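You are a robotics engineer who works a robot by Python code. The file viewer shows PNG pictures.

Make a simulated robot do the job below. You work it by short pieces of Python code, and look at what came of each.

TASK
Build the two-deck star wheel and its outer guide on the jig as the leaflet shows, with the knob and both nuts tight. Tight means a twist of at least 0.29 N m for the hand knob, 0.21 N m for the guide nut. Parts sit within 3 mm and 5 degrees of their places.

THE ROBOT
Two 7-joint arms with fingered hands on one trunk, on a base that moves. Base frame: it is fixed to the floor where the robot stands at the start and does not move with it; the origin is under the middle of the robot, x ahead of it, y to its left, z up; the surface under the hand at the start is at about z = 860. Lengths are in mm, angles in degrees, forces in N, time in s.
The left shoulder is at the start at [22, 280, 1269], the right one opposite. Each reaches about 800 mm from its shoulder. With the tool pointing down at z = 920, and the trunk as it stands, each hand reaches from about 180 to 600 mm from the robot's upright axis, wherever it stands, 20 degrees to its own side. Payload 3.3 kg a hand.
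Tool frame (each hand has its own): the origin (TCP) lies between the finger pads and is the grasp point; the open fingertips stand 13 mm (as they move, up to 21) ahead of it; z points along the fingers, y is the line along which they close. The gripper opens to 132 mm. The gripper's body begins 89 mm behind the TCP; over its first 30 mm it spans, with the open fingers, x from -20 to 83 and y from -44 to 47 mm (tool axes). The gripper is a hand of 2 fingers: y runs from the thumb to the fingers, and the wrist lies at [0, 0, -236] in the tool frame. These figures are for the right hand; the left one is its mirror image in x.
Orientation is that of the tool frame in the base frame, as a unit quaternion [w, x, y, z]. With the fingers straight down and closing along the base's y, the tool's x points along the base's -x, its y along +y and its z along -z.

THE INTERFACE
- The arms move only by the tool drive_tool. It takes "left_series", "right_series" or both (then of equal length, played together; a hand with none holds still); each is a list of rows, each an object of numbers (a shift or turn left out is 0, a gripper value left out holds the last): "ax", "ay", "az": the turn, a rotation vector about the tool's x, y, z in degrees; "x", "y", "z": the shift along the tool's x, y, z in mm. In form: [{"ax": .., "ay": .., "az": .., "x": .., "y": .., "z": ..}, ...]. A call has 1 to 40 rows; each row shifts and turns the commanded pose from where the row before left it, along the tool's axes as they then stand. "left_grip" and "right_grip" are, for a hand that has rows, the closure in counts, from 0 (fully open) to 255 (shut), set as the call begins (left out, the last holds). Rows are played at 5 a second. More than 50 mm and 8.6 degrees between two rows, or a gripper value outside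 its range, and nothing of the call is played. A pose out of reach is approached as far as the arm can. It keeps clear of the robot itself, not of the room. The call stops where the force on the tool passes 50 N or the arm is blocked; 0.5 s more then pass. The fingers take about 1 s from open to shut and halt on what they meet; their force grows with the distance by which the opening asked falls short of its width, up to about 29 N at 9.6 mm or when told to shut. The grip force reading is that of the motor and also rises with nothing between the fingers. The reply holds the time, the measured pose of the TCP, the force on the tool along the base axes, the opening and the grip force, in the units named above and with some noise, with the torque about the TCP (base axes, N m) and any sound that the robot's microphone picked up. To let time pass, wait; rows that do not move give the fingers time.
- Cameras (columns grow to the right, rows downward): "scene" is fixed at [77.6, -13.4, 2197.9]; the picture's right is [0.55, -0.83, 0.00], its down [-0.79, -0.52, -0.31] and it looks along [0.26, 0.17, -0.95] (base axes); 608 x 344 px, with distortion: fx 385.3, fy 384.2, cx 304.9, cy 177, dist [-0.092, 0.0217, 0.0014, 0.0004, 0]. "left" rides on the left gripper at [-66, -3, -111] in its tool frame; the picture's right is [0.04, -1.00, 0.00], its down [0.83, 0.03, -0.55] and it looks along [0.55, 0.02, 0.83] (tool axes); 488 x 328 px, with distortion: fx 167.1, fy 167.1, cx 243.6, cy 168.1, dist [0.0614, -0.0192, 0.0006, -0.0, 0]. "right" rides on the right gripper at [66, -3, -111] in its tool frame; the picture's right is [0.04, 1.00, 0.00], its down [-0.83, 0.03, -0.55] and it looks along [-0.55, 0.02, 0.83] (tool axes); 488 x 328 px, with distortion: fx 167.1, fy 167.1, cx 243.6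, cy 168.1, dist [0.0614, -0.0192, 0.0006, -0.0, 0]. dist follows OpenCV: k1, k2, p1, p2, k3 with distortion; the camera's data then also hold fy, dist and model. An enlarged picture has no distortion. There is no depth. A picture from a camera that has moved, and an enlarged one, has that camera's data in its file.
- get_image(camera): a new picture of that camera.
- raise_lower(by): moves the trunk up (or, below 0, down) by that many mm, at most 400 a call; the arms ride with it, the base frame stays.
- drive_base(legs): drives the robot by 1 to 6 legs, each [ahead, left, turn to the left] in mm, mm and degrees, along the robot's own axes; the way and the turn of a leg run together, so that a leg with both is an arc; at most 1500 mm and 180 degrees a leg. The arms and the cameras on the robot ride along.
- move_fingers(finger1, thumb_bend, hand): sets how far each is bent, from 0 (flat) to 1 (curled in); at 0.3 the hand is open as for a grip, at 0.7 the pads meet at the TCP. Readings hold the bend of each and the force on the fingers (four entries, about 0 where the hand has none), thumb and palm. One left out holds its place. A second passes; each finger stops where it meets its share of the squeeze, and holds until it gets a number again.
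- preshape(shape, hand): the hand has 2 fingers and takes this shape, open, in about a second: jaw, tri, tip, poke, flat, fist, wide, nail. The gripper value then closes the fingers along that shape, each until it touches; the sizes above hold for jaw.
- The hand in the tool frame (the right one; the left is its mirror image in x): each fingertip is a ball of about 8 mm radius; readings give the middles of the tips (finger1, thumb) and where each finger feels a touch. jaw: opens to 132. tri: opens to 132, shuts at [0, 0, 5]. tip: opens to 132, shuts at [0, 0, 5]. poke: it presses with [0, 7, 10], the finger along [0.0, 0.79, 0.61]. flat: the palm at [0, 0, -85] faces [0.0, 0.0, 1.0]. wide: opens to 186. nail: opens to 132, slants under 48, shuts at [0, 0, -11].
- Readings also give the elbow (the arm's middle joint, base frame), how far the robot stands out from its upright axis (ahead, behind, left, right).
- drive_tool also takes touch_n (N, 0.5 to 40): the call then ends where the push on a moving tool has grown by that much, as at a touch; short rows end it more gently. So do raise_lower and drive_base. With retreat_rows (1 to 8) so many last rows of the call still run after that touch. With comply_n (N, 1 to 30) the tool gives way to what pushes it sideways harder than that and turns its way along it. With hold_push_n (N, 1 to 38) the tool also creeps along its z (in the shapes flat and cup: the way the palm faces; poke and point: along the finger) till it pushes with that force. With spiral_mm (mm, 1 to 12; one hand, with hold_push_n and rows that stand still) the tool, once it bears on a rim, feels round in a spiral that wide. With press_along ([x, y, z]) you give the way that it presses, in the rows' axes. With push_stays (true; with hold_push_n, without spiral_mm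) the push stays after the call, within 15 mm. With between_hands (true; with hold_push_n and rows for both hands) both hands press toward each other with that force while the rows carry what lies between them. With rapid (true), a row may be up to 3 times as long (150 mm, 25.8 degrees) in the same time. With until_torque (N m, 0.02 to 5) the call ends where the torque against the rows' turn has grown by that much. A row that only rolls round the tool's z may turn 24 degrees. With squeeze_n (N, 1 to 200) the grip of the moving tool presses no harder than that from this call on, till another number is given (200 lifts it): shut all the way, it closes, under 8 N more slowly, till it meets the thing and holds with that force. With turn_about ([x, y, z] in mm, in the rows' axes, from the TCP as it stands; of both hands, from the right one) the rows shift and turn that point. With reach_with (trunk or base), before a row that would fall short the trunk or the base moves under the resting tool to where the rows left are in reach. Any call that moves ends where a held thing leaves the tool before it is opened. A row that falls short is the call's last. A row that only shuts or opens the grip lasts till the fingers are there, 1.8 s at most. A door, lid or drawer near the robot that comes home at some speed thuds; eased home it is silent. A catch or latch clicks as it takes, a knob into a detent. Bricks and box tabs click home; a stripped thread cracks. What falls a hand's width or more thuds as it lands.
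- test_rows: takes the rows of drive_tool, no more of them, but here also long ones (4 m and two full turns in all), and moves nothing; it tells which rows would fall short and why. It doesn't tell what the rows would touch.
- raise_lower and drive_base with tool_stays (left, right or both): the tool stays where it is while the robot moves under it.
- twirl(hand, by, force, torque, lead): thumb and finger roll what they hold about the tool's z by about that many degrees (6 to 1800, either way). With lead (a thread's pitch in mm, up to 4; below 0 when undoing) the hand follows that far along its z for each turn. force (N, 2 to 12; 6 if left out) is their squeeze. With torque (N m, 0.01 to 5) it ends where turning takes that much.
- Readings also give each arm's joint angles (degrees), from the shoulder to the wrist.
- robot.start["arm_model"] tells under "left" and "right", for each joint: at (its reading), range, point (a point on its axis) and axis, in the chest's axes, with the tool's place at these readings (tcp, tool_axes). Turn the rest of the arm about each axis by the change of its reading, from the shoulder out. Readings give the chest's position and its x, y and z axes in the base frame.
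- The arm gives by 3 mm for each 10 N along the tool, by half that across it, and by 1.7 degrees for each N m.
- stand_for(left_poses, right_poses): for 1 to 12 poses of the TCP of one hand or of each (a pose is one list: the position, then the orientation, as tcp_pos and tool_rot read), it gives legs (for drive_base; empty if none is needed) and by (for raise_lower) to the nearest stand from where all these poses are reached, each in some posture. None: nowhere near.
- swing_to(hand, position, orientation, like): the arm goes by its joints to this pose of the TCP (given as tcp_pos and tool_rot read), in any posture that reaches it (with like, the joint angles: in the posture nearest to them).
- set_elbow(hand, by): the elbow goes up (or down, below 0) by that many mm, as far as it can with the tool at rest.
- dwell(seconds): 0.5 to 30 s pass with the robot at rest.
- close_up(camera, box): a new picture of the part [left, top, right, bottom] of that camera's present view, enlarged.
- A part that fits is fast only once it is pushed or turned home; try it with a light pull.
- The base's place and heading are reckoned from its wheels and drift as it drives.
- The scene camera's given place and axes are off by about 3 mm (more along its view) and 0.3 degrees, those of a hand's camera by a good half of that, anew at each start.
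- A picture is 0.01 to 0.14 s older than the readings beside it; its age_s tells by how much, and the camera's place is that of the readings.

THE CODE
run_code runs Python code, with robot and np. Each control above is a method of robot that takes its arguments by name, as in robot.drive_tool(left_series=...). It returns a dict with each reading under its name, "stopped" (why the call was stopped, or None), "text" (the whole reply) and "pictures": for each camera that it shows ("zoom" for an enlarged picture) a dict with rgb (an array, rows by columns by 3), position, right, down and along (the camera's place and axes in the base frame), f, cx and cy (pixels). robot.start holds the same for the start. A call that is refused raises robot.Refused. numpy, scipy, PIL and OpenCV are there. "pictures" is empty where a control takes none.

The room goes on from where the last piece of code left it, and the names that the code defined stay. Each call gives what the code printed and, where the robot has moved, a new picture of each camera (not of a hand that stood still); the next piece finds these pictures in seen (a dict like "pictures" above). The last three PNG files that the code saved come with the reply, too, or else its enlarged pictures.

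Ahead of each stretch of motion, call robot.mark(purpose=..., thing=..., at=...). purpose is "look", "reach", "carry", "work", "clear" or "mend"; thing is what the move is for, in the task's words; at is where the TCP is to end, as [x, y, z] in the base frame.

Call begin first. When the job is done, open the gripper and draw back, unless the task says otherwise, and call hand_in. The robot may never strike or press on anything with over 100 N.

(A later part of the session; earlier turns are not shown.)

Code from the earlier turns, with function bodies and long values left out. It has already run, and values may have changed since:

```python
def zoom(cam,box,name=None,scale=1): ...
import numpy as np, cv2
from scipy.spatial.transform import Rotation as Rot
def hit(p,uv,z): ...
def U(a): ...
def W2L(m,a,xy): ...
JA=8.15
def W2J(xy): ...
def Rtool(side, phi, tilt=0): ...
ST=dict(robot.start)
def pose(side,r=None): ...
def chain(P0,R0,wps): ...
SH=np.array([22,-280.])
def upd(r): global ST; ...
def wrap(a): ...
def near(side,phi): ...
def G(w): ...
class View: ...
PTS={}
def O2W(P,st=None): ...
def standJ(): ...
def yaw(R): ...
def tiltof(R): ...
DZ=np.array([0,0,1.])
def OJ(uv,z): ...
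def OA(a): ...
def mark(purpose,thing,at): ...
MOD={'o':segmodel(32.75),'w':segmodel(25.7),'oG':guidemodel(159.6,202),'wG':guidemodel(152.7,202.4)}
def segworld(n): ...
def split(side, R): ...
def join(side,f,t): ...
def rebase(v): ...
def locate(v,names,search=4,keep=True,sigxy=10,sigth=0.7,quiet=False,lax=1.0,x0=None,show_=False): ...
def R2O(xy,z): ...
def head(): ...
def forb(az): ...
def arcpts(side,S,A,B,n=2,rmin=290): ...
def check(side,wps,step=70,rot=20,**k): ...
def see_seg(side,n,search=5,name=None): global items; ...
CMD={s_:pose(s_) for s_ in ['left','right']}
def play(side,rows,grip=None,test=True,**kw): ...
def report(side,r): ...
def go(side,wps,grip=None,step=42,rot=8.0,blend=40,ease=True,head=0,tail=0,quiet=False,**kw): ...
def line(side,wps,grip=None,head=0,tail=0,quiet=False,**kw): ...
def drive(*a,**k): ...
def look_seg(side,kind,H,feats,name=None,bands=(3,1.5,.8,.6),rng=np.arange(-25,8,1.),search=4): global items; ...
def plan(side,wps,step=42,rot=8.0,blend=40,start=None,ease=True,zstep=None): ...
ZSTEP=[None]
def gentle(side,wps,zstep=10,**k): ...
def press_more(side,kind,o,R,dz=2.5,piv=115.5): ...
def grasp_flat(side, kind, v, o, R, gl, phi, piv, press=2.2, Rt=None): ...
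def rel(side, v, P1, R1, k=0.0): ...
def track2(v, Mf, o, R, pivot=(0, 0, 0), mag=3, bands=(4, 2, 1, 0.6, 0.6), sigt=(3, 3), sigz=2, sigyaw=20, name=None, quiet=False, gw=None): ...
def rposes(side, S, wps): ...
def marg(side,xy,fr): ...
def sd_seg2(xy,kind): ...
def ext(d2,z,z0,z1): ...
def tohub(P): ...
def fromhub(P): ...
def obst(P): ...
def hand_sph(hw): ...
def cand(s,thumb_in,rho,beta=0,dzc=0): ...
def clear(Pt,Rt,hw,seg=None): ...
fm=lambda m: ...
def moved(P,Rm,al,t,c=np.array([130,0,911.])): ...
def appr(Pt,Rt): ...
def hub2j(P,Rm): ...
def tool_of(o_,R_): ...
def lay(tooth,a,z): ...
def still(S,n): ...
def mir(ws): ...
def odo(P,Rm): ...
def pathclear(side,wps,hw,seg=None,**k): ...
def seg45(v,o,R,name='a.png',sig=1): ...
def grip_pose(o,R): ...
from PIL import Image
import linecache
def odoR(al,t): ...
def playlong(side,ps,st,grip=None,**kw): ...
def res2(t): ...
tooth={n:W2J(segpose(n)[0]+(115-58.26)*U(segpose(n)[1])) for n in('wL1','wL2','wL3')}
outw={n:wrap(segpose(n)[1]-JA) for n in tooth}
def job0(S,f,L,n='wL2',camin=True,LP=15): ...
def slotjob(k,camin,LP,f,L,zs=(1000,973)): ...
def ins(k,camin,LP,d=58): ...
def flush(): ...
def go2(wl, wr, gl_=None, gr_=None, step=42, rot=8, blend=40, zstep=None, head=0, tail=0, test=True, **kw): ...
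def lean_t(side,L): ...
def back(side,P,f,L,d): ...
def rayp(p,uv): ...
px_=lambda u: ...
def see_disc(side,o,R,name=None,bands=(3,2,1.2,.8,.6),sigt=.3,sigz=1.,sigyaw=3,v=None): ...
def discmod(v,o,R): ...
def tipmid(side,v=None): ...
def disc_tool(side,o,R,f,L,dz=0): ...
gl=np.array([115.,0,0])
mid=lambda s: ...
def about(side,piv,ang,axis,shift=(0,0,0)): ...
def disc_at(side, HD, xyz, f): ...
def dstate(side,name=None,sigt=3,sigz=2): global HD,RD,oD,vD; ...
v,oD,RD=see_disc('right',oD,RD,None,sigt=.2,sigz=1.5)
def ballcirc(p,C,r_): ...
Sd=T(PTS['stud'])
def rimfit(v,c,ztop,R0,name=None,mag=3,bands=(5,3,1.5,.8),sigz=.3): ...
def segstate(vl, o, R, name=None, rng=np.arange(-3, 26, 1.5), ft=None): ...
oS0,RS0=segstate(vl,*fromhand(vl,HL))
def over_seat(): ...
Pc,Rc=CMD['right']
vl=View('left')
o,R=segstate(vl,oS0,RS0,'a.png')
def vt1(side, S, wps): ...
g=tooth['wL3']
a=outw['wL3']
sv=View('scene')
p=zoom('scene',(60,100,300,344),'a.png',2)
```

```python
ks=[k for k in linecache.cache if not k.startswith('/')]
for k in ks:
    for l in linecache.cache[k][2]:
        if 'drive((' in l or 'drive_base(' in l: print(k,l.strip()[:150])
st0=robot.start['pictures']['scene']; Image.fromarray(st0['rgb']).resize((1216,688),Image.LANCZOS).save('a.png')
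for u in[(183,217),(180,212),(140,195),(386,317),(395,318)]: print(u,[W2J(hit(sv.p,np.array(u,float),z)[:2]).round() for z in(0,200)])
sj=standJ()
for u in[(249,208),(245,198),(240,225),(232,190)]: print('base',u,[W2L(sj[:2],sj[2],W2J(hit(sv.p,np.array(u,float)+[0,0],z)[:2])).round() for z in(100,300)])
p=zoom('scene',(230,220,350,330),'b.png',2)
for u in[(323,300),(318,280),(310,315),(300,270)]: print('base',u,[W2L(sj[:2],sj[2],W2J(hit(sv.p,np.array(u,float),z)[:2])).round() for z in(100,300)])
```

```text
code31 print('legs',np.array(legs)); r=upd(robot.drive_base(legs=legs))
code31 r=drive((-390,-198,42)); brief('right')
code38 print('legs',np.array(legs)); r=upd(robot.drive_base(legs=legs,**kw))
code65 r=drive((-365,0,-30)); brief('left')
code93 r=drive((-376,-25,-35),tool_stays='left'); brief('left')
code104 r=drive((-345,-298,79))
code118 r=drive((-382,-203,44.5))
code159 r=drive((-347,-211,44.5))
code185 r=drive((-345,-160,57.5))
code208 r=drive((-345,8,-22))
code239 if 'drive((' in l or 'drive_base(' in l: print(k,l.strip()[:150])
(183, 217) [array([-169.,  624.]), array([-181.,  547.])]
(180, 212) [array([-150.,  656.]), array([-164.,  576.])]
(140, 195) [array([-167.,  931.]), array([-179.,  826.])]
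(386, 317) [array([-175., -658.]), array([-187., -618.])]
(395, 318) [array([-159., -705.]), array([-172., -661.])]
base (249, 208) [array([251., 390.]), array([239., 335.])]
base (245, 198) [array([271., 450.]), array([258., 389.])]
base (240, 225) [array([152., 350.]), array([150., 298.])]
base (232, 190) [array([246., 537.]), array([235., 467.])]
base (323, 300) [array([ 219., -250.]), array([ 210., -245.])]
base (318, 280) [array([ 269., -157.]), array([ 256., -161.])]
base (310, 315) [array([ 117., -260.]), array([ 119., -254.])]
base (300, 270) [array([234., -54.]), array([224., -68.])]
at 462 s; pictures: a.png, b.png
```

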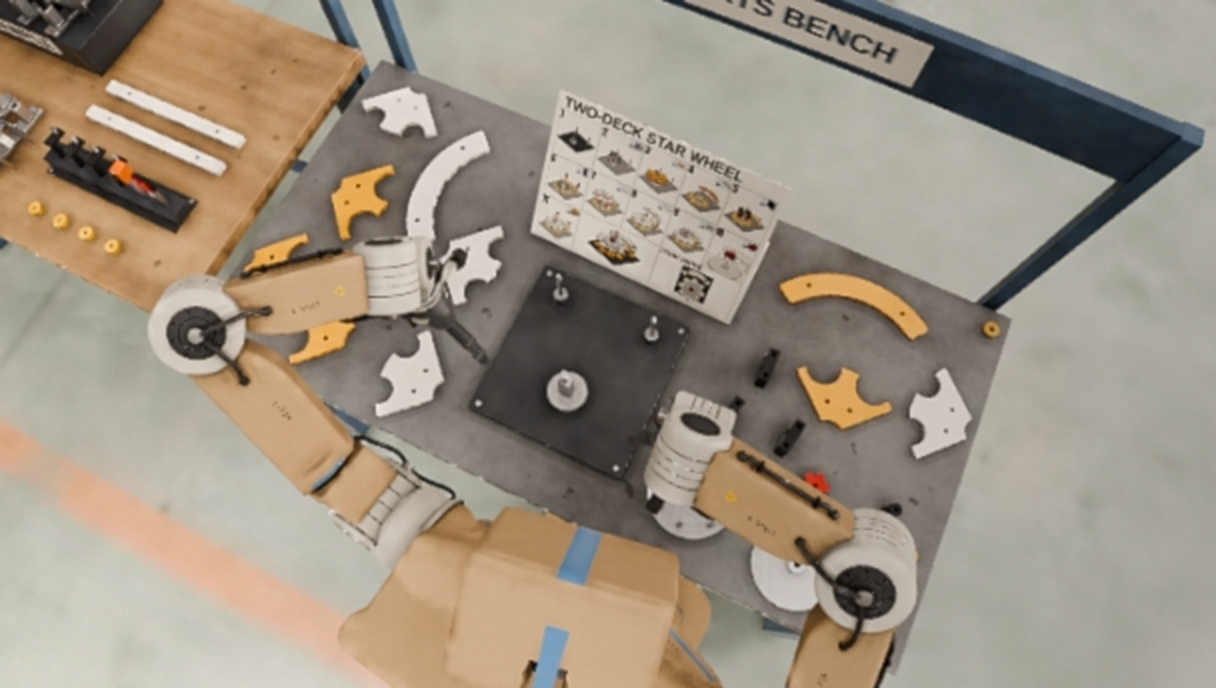

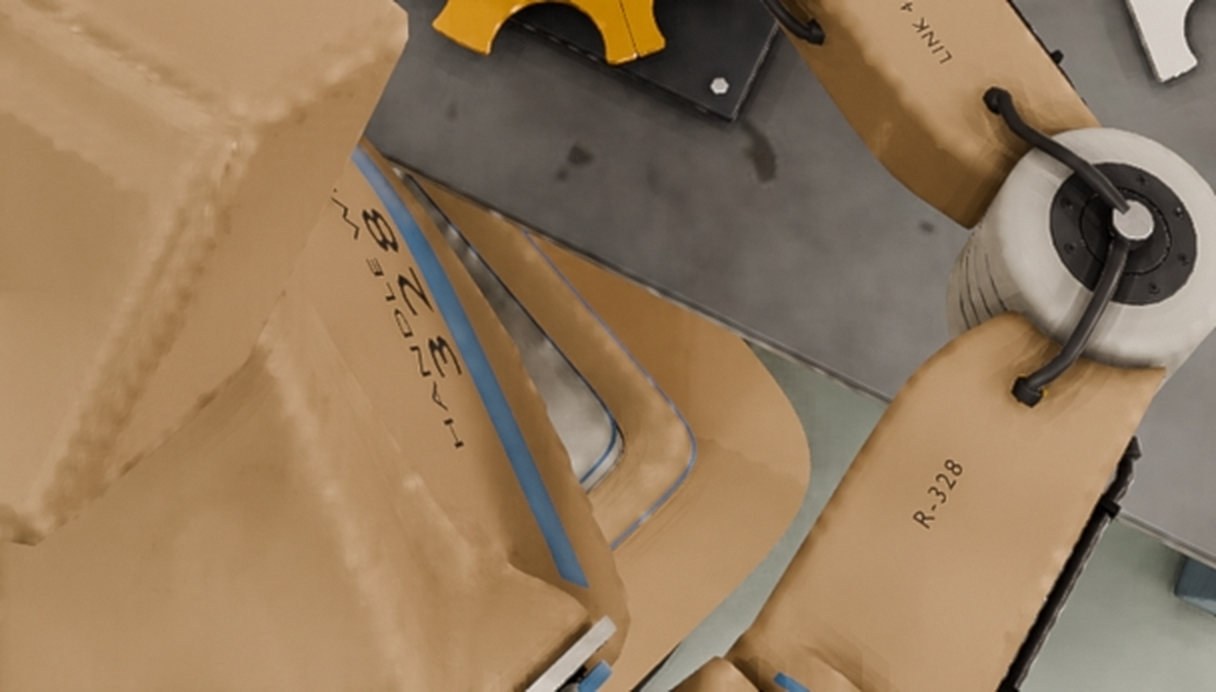

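```python
Pl,Rl=CMD['left']; fl,tl=split('left',Rl); Pr,Rr=CMD['right']; fr,tr=split('right',Rr)
mark('clear','clamp disc and white segment',Pr+70*DZ)
r=go2([(Pl+25*DZ,fl,tl),(Pl+75*DZ+np.r_[15*U(head()+90),0],fl,(0,0))],[(Pr+25*DZ,fr,tr),(Pr+70*DZ+np.r_[30*U(head()-90),0],fr,tr)],G(59),G(46),head=2,step=30,blend=15,squeeze_n=200)
vl=View('left'); o,R=segstate(vl,oS0,RS0,None,rng=np.arange(-3,6,1.5))
mark('reach','white segment',OJ(tooth['wL3'],915))
r=drive((-346,296,-61))
v=View('right'); items=[]; Image.fromarray(View('left').p['rgb']).resize((976,656),Image.LANCZOS).save('a.png')
```

```text
t463.9 left [ 455.2  282.1 1049.5] phi -172.89 tilt [-0.22 -0.13] F [0.1, 0.2, -0.1] T [-0.03, -0.03, 0.03] w 59.3 g 0.1 
    J [96.3, 17.4, -111.3, 83.6, -71.2, 7.8, 87.9] tips [[-0.5, 36.6, 5.0], [-0.5, -37.8, 4.4]] stop: None {}
    err [0.67 1.1  1.04] fingers [0. 0.]  []
t463.9 right [ 323.5  217.2 1061.6] phi -109.44 tilt [10.96 26.88] F [0.3, 0.8, 0.2] T [0.0, 0.05, 0.02] w 45.8 g 0.1 
    J [76.5, 1.8, -89.7, 97.0, -60.2, -18.4, 1.9] tips [[-0.6, 30.9, 6.1], [-0.4, -31.0, 5.4]] stop: None {}
    err [-3.23 -0.77 -1.05] fingers [0. 0.]  []
tips by 0.4 roll 0.1 yaw 6.61 edge point moved [-0.48 -0.49  0.1 ]
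legs [[-192.67  220.41  -38.67]]
stand [-341.42  297.04  -62.13] None t 466.2 [476.0, 305.0, 412.0, 336.0] []
at 466 s; pictures: scene, right, left, a.png
```

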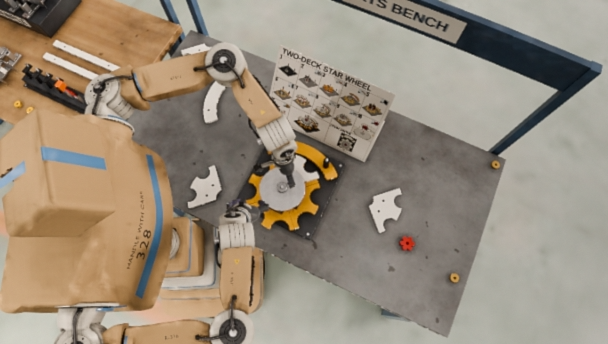

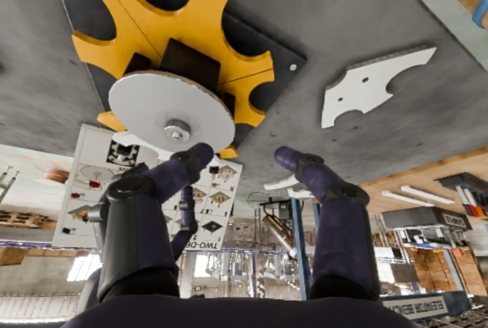

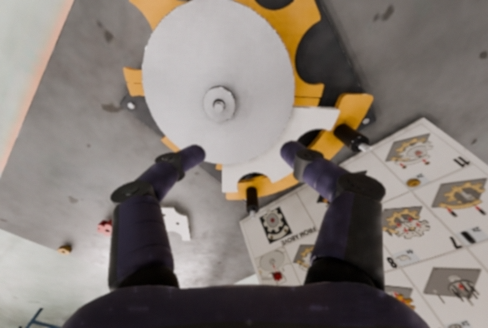

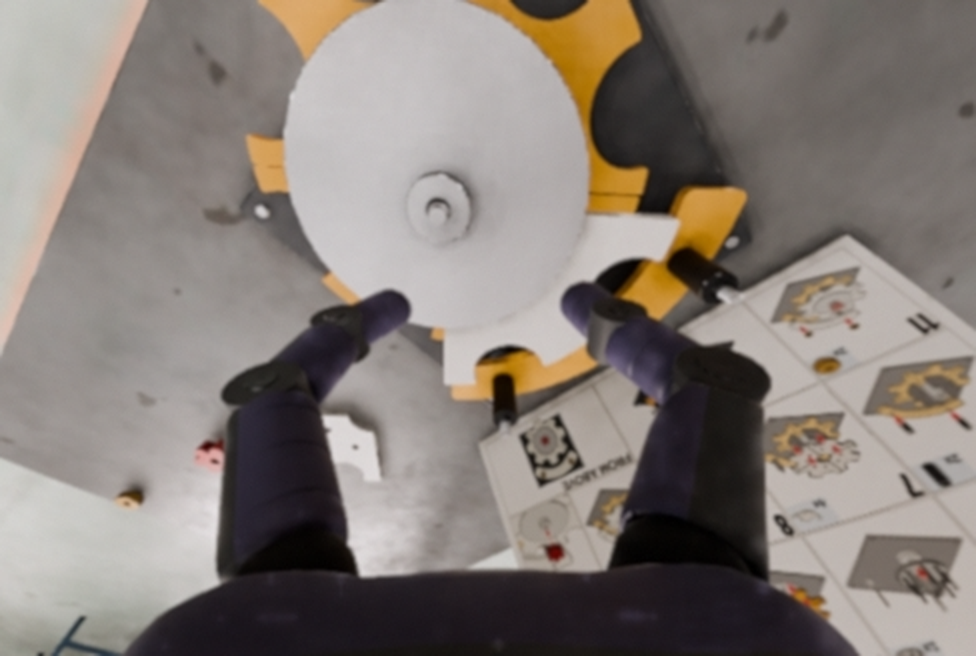

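```python
JF3=['b1','b2','b3','b4','stud','postR','postL']
print([n for n in JF3 if n in PTS])
JF3=[n for n in JF3 if n in PTS]
v=View('left'); items=[]; T,dy=locate(v,JF3,search=9,keep=False,sigxy=20,sigth=2); T,dy=locate(v,JF3,search=2.5,x0=v.x,keep=False,sigxy=20,sigth=2)
assert len(v.got)>=3; rebase(v); print(standJ())
o,R=segworld('wL3'); gp=o+R@gl; fL=near('left',yaw(R)); Pl,Rl=CMD['left']; f0,t0=split('left',Rl); print(f0,fL)
S=standJ(); A=W2J(O2W(Pl)[:2]); B=tooth['wL3']
wps=[(OJ(q,1045-60*s_),f0+(fL-f0)*s_) for q,s_ in arcpts('left',S,A,B,2,400)]+[(gp+np.r_[-25*U(OA(JA+15)),85],fL),(gp+40*DZ,fL)]
print([W2J(O2W(w[0])[:2]).round() for w in wps]); ck=check('left',wps+[(gp-3*DZ,fL)]); print(ck); assert ck[0]
r=go('left',wps,grip=G(59),step=45)
vl,oL,RL=see_seg('left','wL3',search=7,name='a.png')
```

```text
['b1', 'b2', 'b3', 'b4', 'stud', 'postR']
located b2:0.06 b4:0.21 stud:0.06 postR:0.27 shift [-3.31  4.16 -1.74  0.14 -0.03 -0.4 ]
located b2:0.09 b4:0.20 stud:0.03 postR:0.26 shift [-3.3   4.16 -1.76  0.14 -0.03 -0.41]
[-340.91  289.48  -61.72]
147.78956169855317 186.81450517902735
[array([213., 134.]), array([310., 332.]), array([332., 572.]), array([357., 579.])]
(True, 'every row is in reach', 12)
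t471.2 left [607.5 875.  908. ] phi -173.12 tilt [ 0.13 -0.22] F [0.4, -0.6, 0.3] T [0.04, 0.02, 0.04] w 59.4 g 0.0 
    J [62.3, 84.0, -147.6, 51.3, -5.3, 35.6, 62.5] tips [[-0.4, 38.2, 4.2], [-0.5, -37.8, 4.4]] stop: None {}
    err [ 0.1  -0.24 -3.32] fingers [0.1 0.1]  []
located wL3a:0.01 wL3b:0.01 shift [ 0.45  1.7  -0.06  0.    0.   -0.09]
track: inliers ['72/72', '47/68', '34/48', '16/16'] rms 0.058 off [0.17 0.06 0.08 0.05] pivot [607.61 876.88 870.74] yaw -173.30 tilt [-0.02 -0.04]
at 471 s; pictures: scene, left, a.png
```

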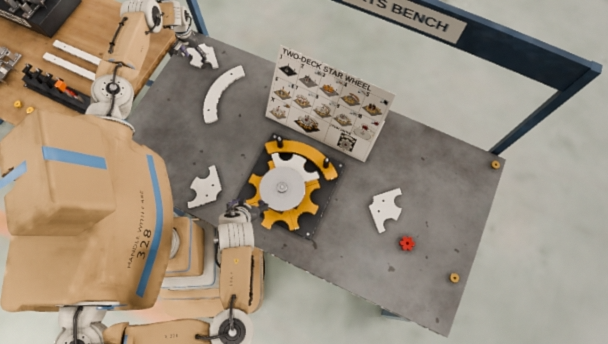

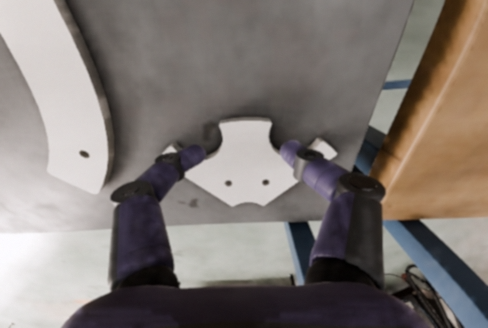

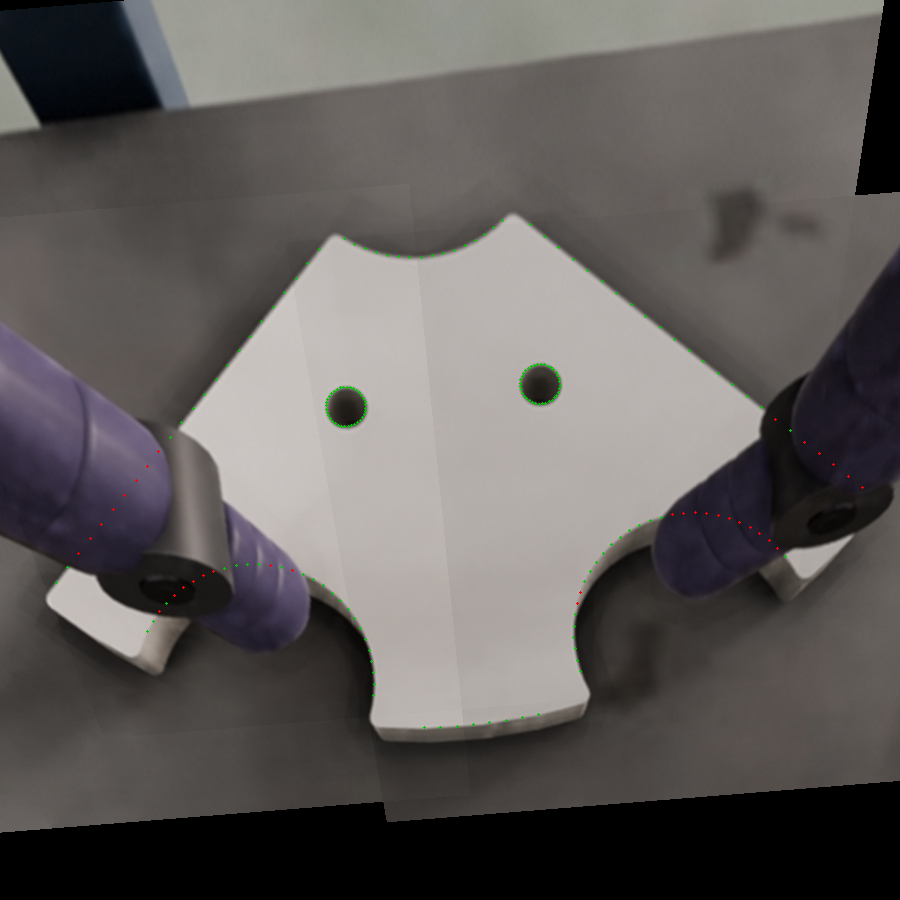

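```python
mark('reach','white segment',oL+RL@gl)
vl,o,R,H=grasp_flat('left','w',vl,oL,RL,gl,near('left',yaw(RL)),(115.5,0,0))
gz=(H[0]+H[1]@gl)[2]
if gz>3.2: vl,o,R,H=press_more('left','w',o,R,dz=min(2.5,gz-1.5))
gz=(H[0]+H[1]@gl)[2]; assert gz<3.4
Pc,Rc=CMD['left']; f0,t0=split('left',Rc)
mark('carry','white segment',OJ((-115,0),975))
r=gentle('left',[(Pc+14*DZ,f0,lean_t('left',-3)),(Pc+55*DZ+np.r_[10*U(OA(JA+195)),0],f0,lean_t('left',-7))],zstep=10,step=22,rot=2.4,blend=10)
vl,o,R,H,_=look_seg('left','w',H,None,name='a.png',rng=np.arange(-14,14,1.)); print('nose-down',np.degrees(np.arcsin(R[2,0])))
```

```text
t473.9 left [609.6 878.6 874.2] phi -173.46 tilt [-0.22 -0.24] F [-0.2, 0.0, 1.6] T [-0.02, -0.03, 0.02] w 58.7 g 0.1 
    J [29.9, 76.0, -124.3, 37.5, 5.1, 40.3, 71.3] tips [[0.3, 38.1, 6.2], [-0.5, -37.8, 4.4]] stop: stopped in row 9 (left hand): the force on the tool changed by as much as was asked; the commanded pose now lies on the row's line, as far along as the tool got {}
    err [0. 0. 0.] fingers [0.8 0. ]  []
track: inliers ['72/72', '48/68', '35/48', '16/16'] rms 0.047 off [0.14 0.01 0.04 0.03] pivot [608.06 877.47 870.43] yaw -173.32 tilt [ 0.01 -0.04]
grip point in tool [-1.15  0.7   3.92]
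t475.7 left [608.9 877.1 873.7] phi -173.46 tilt [-0.09 -0.35] F [1.4, -1.0, 1.7] T [-0.1, -0.01, 0.04] w 39.2 g 28.8 
    J [29.7, 76.0, -124.1, 37.7, 5.2, 40.1, 71.4] tips [[-0.2, 29.3, 5.1], [1.0, -24.3, 3.9]] stop: None {}
    err [ 0.04 -0.88  0.26] fingers [29.9 27. ] [0.11, -0.67, 3.08] []
[[0.2, 25.7, 5.1], [1.8, -19.1, 4.2]]
track: inliers ['72/72', '37/68', '35/48', '16/16'] rms 0.060 off [ 0.14 -0.03  0.05  0.05] pivot [609.03 874.08 871.05] yaw -172.83 tilt [ 0.18 -0.24]
grip point [0.34 3.03 2.67]
t478.4 left [598.3 874.2 928.7] phi -173.58 tilt [6.7  0.95] F [-0.1, -0.1, -0.8] T [0.0, 0.02, -0.01] w 38.7 g 29.0 
    J [54.5, 97.4, -121.0, 69.6, -20.7, 17.8, 47.1] tips [[-0.2, 29.3, 5.1], [1.0, -24.3, 3.9]] stop: None {}
    err [-1.34  0.74  0.07] fingers [27.9 27.2]  []
track: inliers ['72/72', '33/68', '32/48', '16/16'] rms 0.072 off [ 0.19 -0.03  0.03  0.03] pivot [599.41 871.67 926.44] yaw -173.06 tilt [ 3.07 -0.46]
   sag in hand [9.74 0.63] grip point [0.27 2.9  2.57]
nose-down 2.9891018293458904
at 478 s; pictures: scene, left, a.png
```

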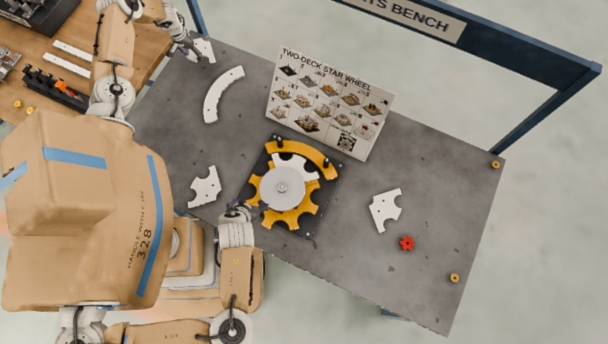

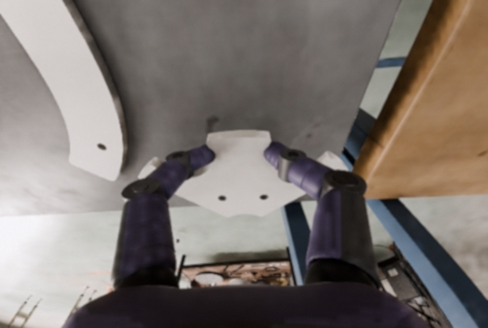

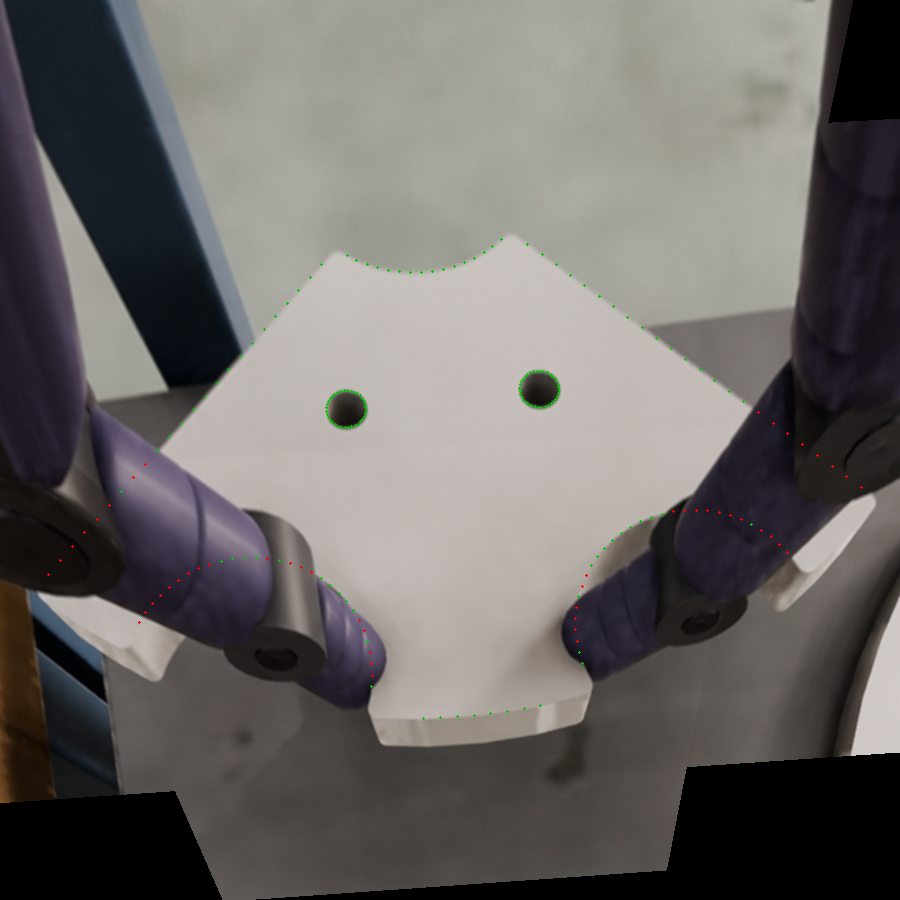

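```python
def torobot(side):
    P,R=CMD[side]; return np.r_[W2L(np.array(ST['robot x, y, heading'][:2]),head(),P[:2]),P[2]],split(side,R)[0]-head()
print(torobot('left'),torobot('right'))
Pl,Rl=CMD['left']; f0,t0=split('left',Rl); fe=f0+wrap(head()+172-f0); print(fe-f0)
shl=np.array([22,280.]); pol=lambda az,r_,z:R2O(shl+r_*U(az),z)
mid=lambda s,L:(f0+(fe-f0)*s,lean_t('left',L))
wl=[(pol(76,410,960),*mid(.08,-3)),(pol(45,370,985),*mid(.35,-2)),(pol(10,350,1005),*mid(.62,-3)),(pol(-22,335,1015),*mid(.86,-6)),(R2O((256,72),1015),*mid(1,-10))]
Pr,Rr=CMD['right']; fr,tr=split('right',Rr); wr=[(R2O((425,5),1062),fr,tr)]
ZSTEP[0]=None
pl,stl=plan('left',wl,step=22,rot=2.5,blend=60,start=CMD['left'],zstep=11); pr,str_=plan('right',wr,step=12,rot=2.5,start=CMD['right']); print(len(pl),len(pr))
rl=chain(*stl,pl); rr=chain(*str_,pr); n1=len(rl)//2; rr=rr+[dict(x=0.)]*(n1-len(rr))
print(check('left',wl))
t=robot.test_rows(left_series=rl[:n1],right_series=rr)['text']; print(t[:200]); assert 'every row' in t
r=upd(robot.drive_tool(left_series=rl[:n1],right_series=rr)); assert r['stopped'] is None; CMD['left']=pl[n1-1]; CMD['right']=pr[-1]
r=play('left',rl[n1:]); report('left',r)
vl,o,R,H,_=look_seg('left','w',H,None,name='a.png',rng=np.arange(-20,20,1.)); print('nose-down',np.degrees(np.arcsin(R[2,0])))
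```

```text
(array([ 72.28, 743.91, 928.89]), np.float64(-119.71229301835679)) (array([ 318.52,   94.95, 1061.02]), np.float64(-95.20873368904823))
-68.28770698164323
40 14
(True, 'every row is in reach', 12)
every row is in reach
left fingertips at the last pose, as now bent (base frame): [[497.0, 474.0, 987.0], [520.0, 521.0, 988.0]]
right fingertips at the last pose, as now bent (base frame): [[198.0, 1
t484.8 left [ 440.7  403.1 1003.3] phi 144.20 tilt [ 2.99 -1.57] F [-0.5, -0.2, -0.2] T [0.0, 0.03, 0.01] w 3.2 g 0.1 
    J [86.9, 48.9, -104.8, 107.7, -73.8, -10.7, 75.9] tips [[0.3, 9.7, 4.7], [0.1, -9.7, 4.7]] stop: stopped in row 7 (left hand): the held thing left the tool; the commanded pose is now the measured one {}
    err [0. 0. 0.] fingers [0. 0.]  []
track: inliers ['25/72', '15/68', '12/48', '3/16'] rms 0.122 off [-0.45 -0.03  0.02 -0.01] pivot [438.43 400.23 999.6 ] yaw 144.59 tilt [-0.49  0.56]
   sag in hand [ 2.6  -0.71] grip point [0.03 2.09 4.11]
nose-down -0.7233961498524962
at 485 s; pictures: scene, right, left, a.png
```

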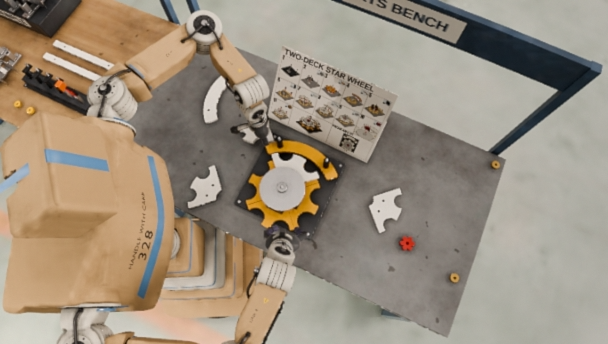

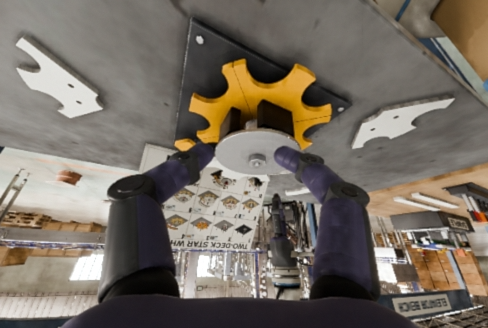

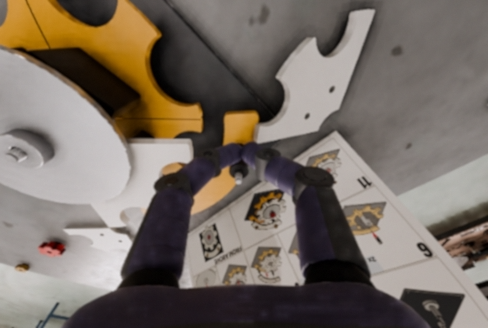

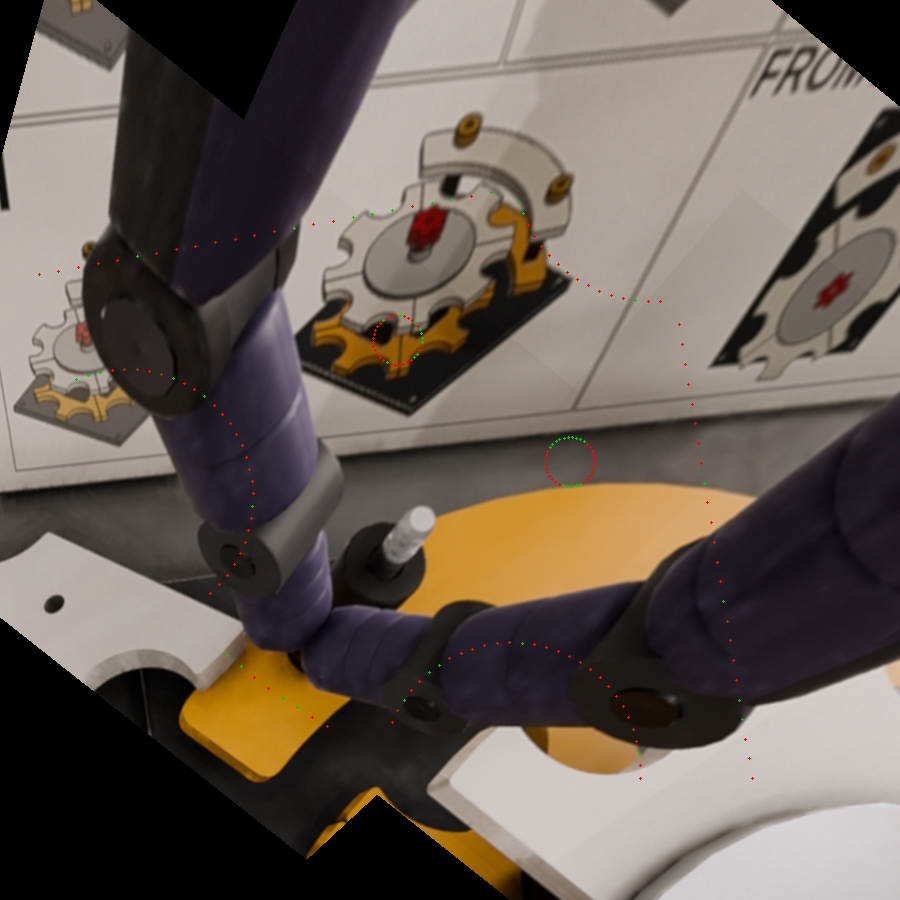

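```python
print(r['text'][:400]); print([l for l in r['text'].split('\n') if 'ound' in l])
p=zoom('left',(200,0,420,180),'a.png',2)
p=zoom('scene',(215,100,335,190),'b.png',2)
p=zoom('left',(0,20,280,240),'c.png',2)
```

```text
t: 484.8
left_tcp_pos: [440.7, 403.1, 1003.3]
left_tool_rot: [0.005, 0.951, -0.307, 0.029]
left_force: [-0.5, -0.2, -0.2]
left_torque: [0.0, 0.03, 0.01]
left_gripper_width: 3.2
left_grip_force: 0.1
left_shape: jaw
left_bend: [0.69, 0.7]
left_finger forces: [0.0, 0.1, 0.0, 0.0, 0.0, 0.1]
left_fingertips: [[0.3, 9.7, 4.7], [0.1, -9.7, 4.7]]
left_joint angles: [86.9, 48.9, -104.8, 107.7, -73.8, -10.7
[]
at 485 s; pictures: a.png, b.png, c.png
```

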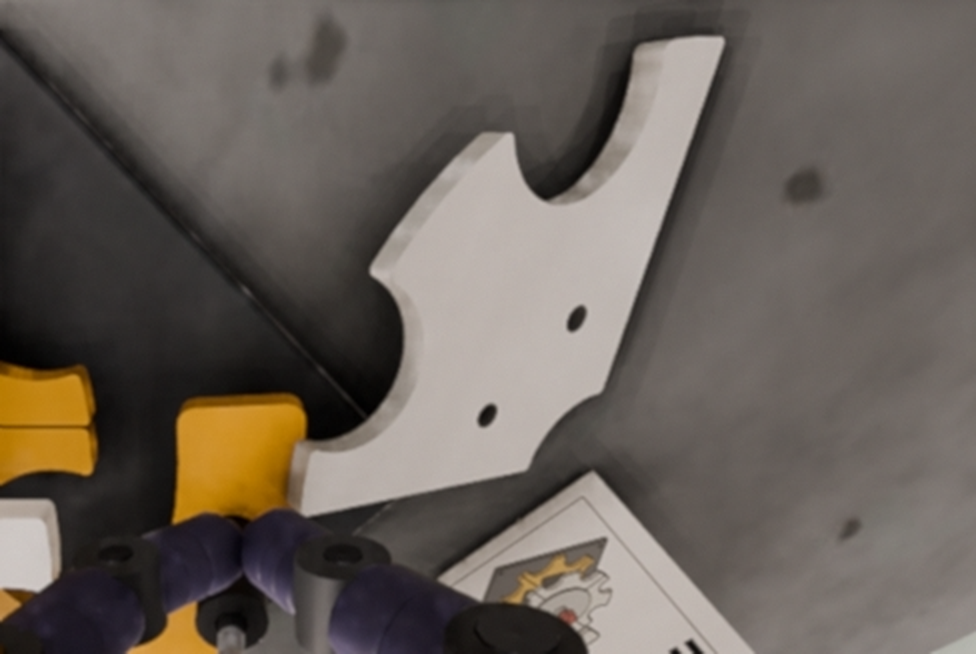

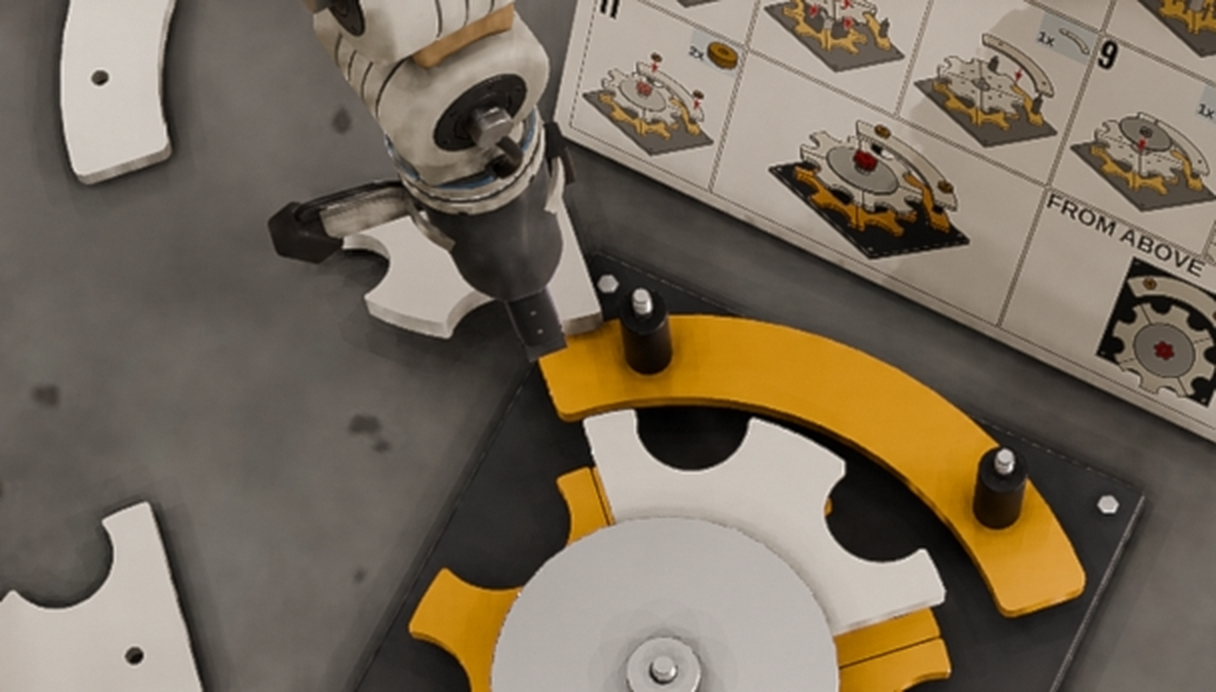

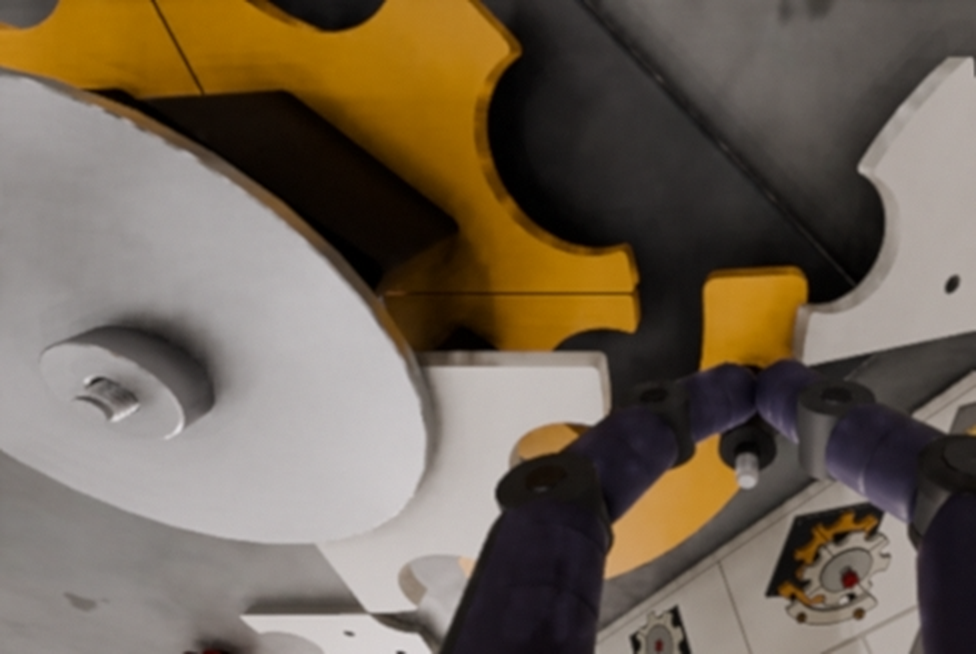

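```python
vl=View('left'); items=[]; T,dy=locate(vl,JF3,search=3,keep=False); TF,dyF=T,dy
p=vl.z(hit(vl.p,np.array([312,85.]),880),2.2); p0=zoom('left',(200,0,420,180))
mod=np.array([(58.26,-21.2,0),(58.26,21.2,0),(20.2,-19.5,0),(20.2,19.5,0),(92,-91.3,0),(92,91.3,0)]); uv=np.array([(577,318),(487,415),(603,392),(528,468),(725,38),(303,515)])
import cv2
K=np.array([[p0['f'],0,p0['cx']],[0,p0['f'],p0['cy']],[0,0,1.]]); ok,rv,tv=cv2.solvePnP(mod,px_(uv),K,None,flags=cv2.SOLVEPNP_SQPNP)
Rc_=np.stack([p0['right'],p0['down'],p0['along']],1); Rq=Rc_@cv2.Rodrigues(rv)[0]; oq=np.array(p0['position'])+Rc_@tv[:,0]
print(oq,yaw(Rq),tiltof(Rq))
# calibrated camera: move into this view's frame
dC=vl.p['position']-np.array(p0['position']); oq=oq+dC
o,R=track2(vl,lambda *a_:MOD['w'],oq,Rq,pivot=(70,0,0),sigt=(5,5),sigz=8,sigyaw=5,bands=(6,4,2,1.2,.8,.6),gw=[2,1,2,1],name='a.png')
for nm,q in dict(noseL=(20.4,19.7,-10),noseR=(20.4,-19.7,-10),tipL=(92,91.3,-10),tipL2=(108,72.6,-10),tipR=(92,-91.3,-10),tipR2=(108,-72.6,-10),gripL=(115.5,22,0),gripR=(115.5,-22,0),com=(74.5,0,-5)).items(): print(nm,tohub(o+R@q))
print('pitch(nose-up +)',np.degrees(np.arcsin(-R[2,0])),'roll',np.degrees(np.arcsin(R[2,1])),'yaw jig',yaw(R)-dy-JA)
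oF,RF=o,R
```

```text
located stud:0.00 shift [ 1.73  3.1  -0.06  0.   -0.   -0.01]
[550.44 487.87 866.39] -176.1450447807245 [14.24 17.18]
track2 ['68/72:+0.10', '60/68:+0.02', '48/48:+0.02', '16/16:+0.04'] pivot [487.8  482.51 889.28] yaw -176.77 tilt [14.49 17.84]
noseL [222.48 185.17 871.76]
noseR [221.02 222.92 860.56]
tipL [156.54 119.94 912.37]
tipL2 [140.51 138.61 911.58]
tipR [149.76 294.88 860.44]
tipR2 [135.13 277.71 870.28]
gripL [134.29 190.27 908.47]
gripR [132.66 232.42 895.96]
com [171.34 208.   886.04]
pitch(nose-up +) -16.427987817610372 roll 16.52369848945675 yaw jig -184.57985667037525
at 485 s; pictures: a.png
```

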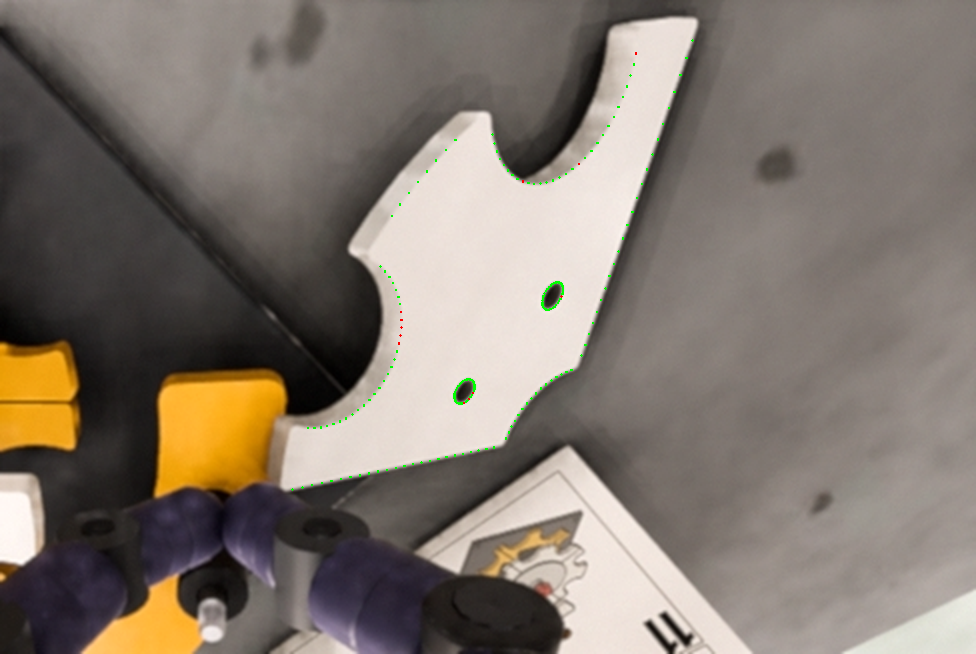

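```python
def tooth_tool(side,o,R,pre,depth=4.6,camin=False):
    # tool square to the plate, then leaned by pre about the pinch axis; tip middles `depth` under the top face
    base=R@Rtool(side,180 if camin else 0); Rt_=base@Rot.from_rotvec(np.radians([0,pre if side=='right' else -pre,0])).as_matrix()
    return o+R@[115.3,0,-depth]-Rt_@[0,0,4.7],Rt_
def hclear(side,P_,R_,hw,seg=None):
    Rm=R_ if side=='right' else R_@np.diag([-1,1,1.]); S_=hand_sph(hw); C=tohub(P_+S_[:,:3]@Rm.T); D={k:(d-S_[:,3]).min() for k,d in obst(C).items() if k!='plate'}
    D['bench']=(C[:,2]-S_[:,3]).min()-861.4
    if seg is not None: q=(P_+S_[:,:3]@Rm.T-seg[0])@seg[1]; D['self']=(ext(sd_seg2(q[:,:2],'w'),q[:,2],-10,0)-S_[:,3]).min()
    return {k:round(float(x),1) for k,x in D.items() if x<25}
Pg,Rg=tooth_tool('left',oF,RF,6); fg,tg=split('left',Rg); fg=near('left',fg); print(Pg,fg,tg)
for b in(0,10,20,40): print(b,hclear('left',Pg-b*Rg[:,2],Rg,37.5,(oF,RF)))
Pl,Rl=CMD['left']; f0,t0=split('left',Rl)
wps=[(Pg-85*Rg[:,2]+[0,0,12],f0+(fg-f0)*.8,tg*.8),(Pg-32*Rg[:,2],fg,tg)]
print(check('left',wps+[(Pg,fg,tg),(Pg+60*DZ,fg,(0,0))]))
ps,st=plan('left',wps,step=10,rot=4,ease=False,start=CMD['left'])
print([hclear('left',P_,R_,37.5,(oF,RF)) for P_,R_ in ps[::2]])
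```

```text
[444.9  480.11 902.02] 184.84303774144195 [-16.97 -22.5 ]
0 {'guide': 8.9, 'bench': 17.1, 'self': 7.0}
10 {'guide': 14.2, 'self': 7.8}
20 {'guide': 21.8, 'self': 12.9}
40 {}
(True, 'every row is in reach', 5)
[{}, {}, {}, {}, {}, {}, {}, {}]
at 485 s; pictures: scene
```

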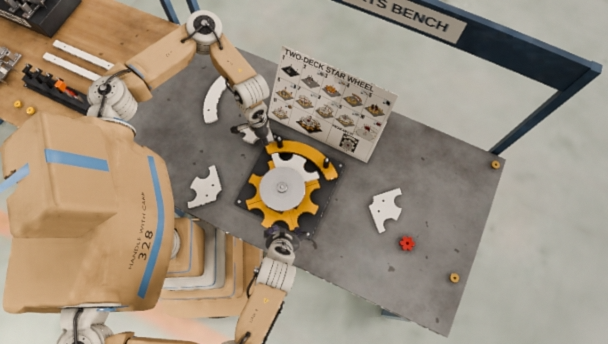

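```python
mark('mend','white segment',Pg)
r=go('left',wps,grip=G(59),step=30,rot=6,blend=25,tail=1)
vl=View('left'); o,R=track2(vl,lambda *a_:MOD['w'],oF,RF,pivot=(100,0,0),sigt=(1,1),sigz=2,sigyaw=2,bands=(5,3,2,1.2,.8,.6),gw=[2,1,2,1],name='a.png')
Pg,Rg=tooth_tool('left',o,R,6); print('grasp in tool',vl.R.T@(Pg-vl.P),np.degrees(Rot.from_matrix(vl.R.T@Rg).as_rotvec()))
Pn,Rn=rel('left',vl,Pg,Rg,0.8)
r=line('left',[(Pn-14*Rn[:,2],Rn,2),(Pn,Rn,3)],touch_n=2.5,tail=1)
vl=View('left'); o,R=track2(vl,lambda *a_:MOD['w'],o,R,pivot=(100,0,0),sigt=(1,1),sigz=2,sigyaw=2,bands=(4,2,1.2,.8,.6),gw=[2,1,2,1],name='b.png')
Pg,Rg=tooth_tool('left',o,R,6); print('grasp in tool',vl.R.T@(Pg-vl.P),np.degrees(Rot.from_matrix(vl.R.T@Rg).as_rotvec()))
```

```text
t488.0 left [453.3 490.3 931. ] phi -178.51 tilt [-20.32 -18.25] F [0.2, 0.1, 1.0] T [0.02, -0.02, 0.0] w 58.9 g 0.3 
    J [63.7, 72.8, -102.1, 90.1, -42.1, 18.7, 75.2] tips [[-0.4, 37.1, 5.2], [0.1, -38.5, 5.1]] stop: None {}
    err [-2.86  0.1   0.78] fingers [0. 0.]  []
track2 ['72/72:+0.10', '38/68:+0.02', '34/48:+0.02', '16/16:+0.01'] pivot [458.61 479.92 898.25] yaw -176.75 tilt [14.6  17.84]
grasp in tool [ 2.1   0.98 31.82] [0.12 0.07 0.18]
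t489.8 left [445.5 479.2 902.1] phi -178.49 tilt [-20.31 -18.13] F [-0.3, -1.1, 0.1] T [-0.03, 0.0, 0.03] w 58.9 g 0.0 
    J [61.6, 67.9, -105.5, 86.0, -36.4, 18.5, 76.3] tips [[-0.4, 37.1, 5.2], [0.1, -38.5, 5.1]] stop: None {}
    err [ 0.92  0.06 -0.4 ] fingers [0.1 0. ]  []
track2 ['72/72:+0.06', '45/68:+0.00', '38/48:+0.02', '16/16:+0.02'] pivot [458.17 480.04 897.69] yaw -176.77 tilt [14.55 17.82]
grasp in tool [-1.5  -0.53  0.45] [0.04 0.15 0.21]
at 490 s; pictures: scene, left, a.png, b.png
```

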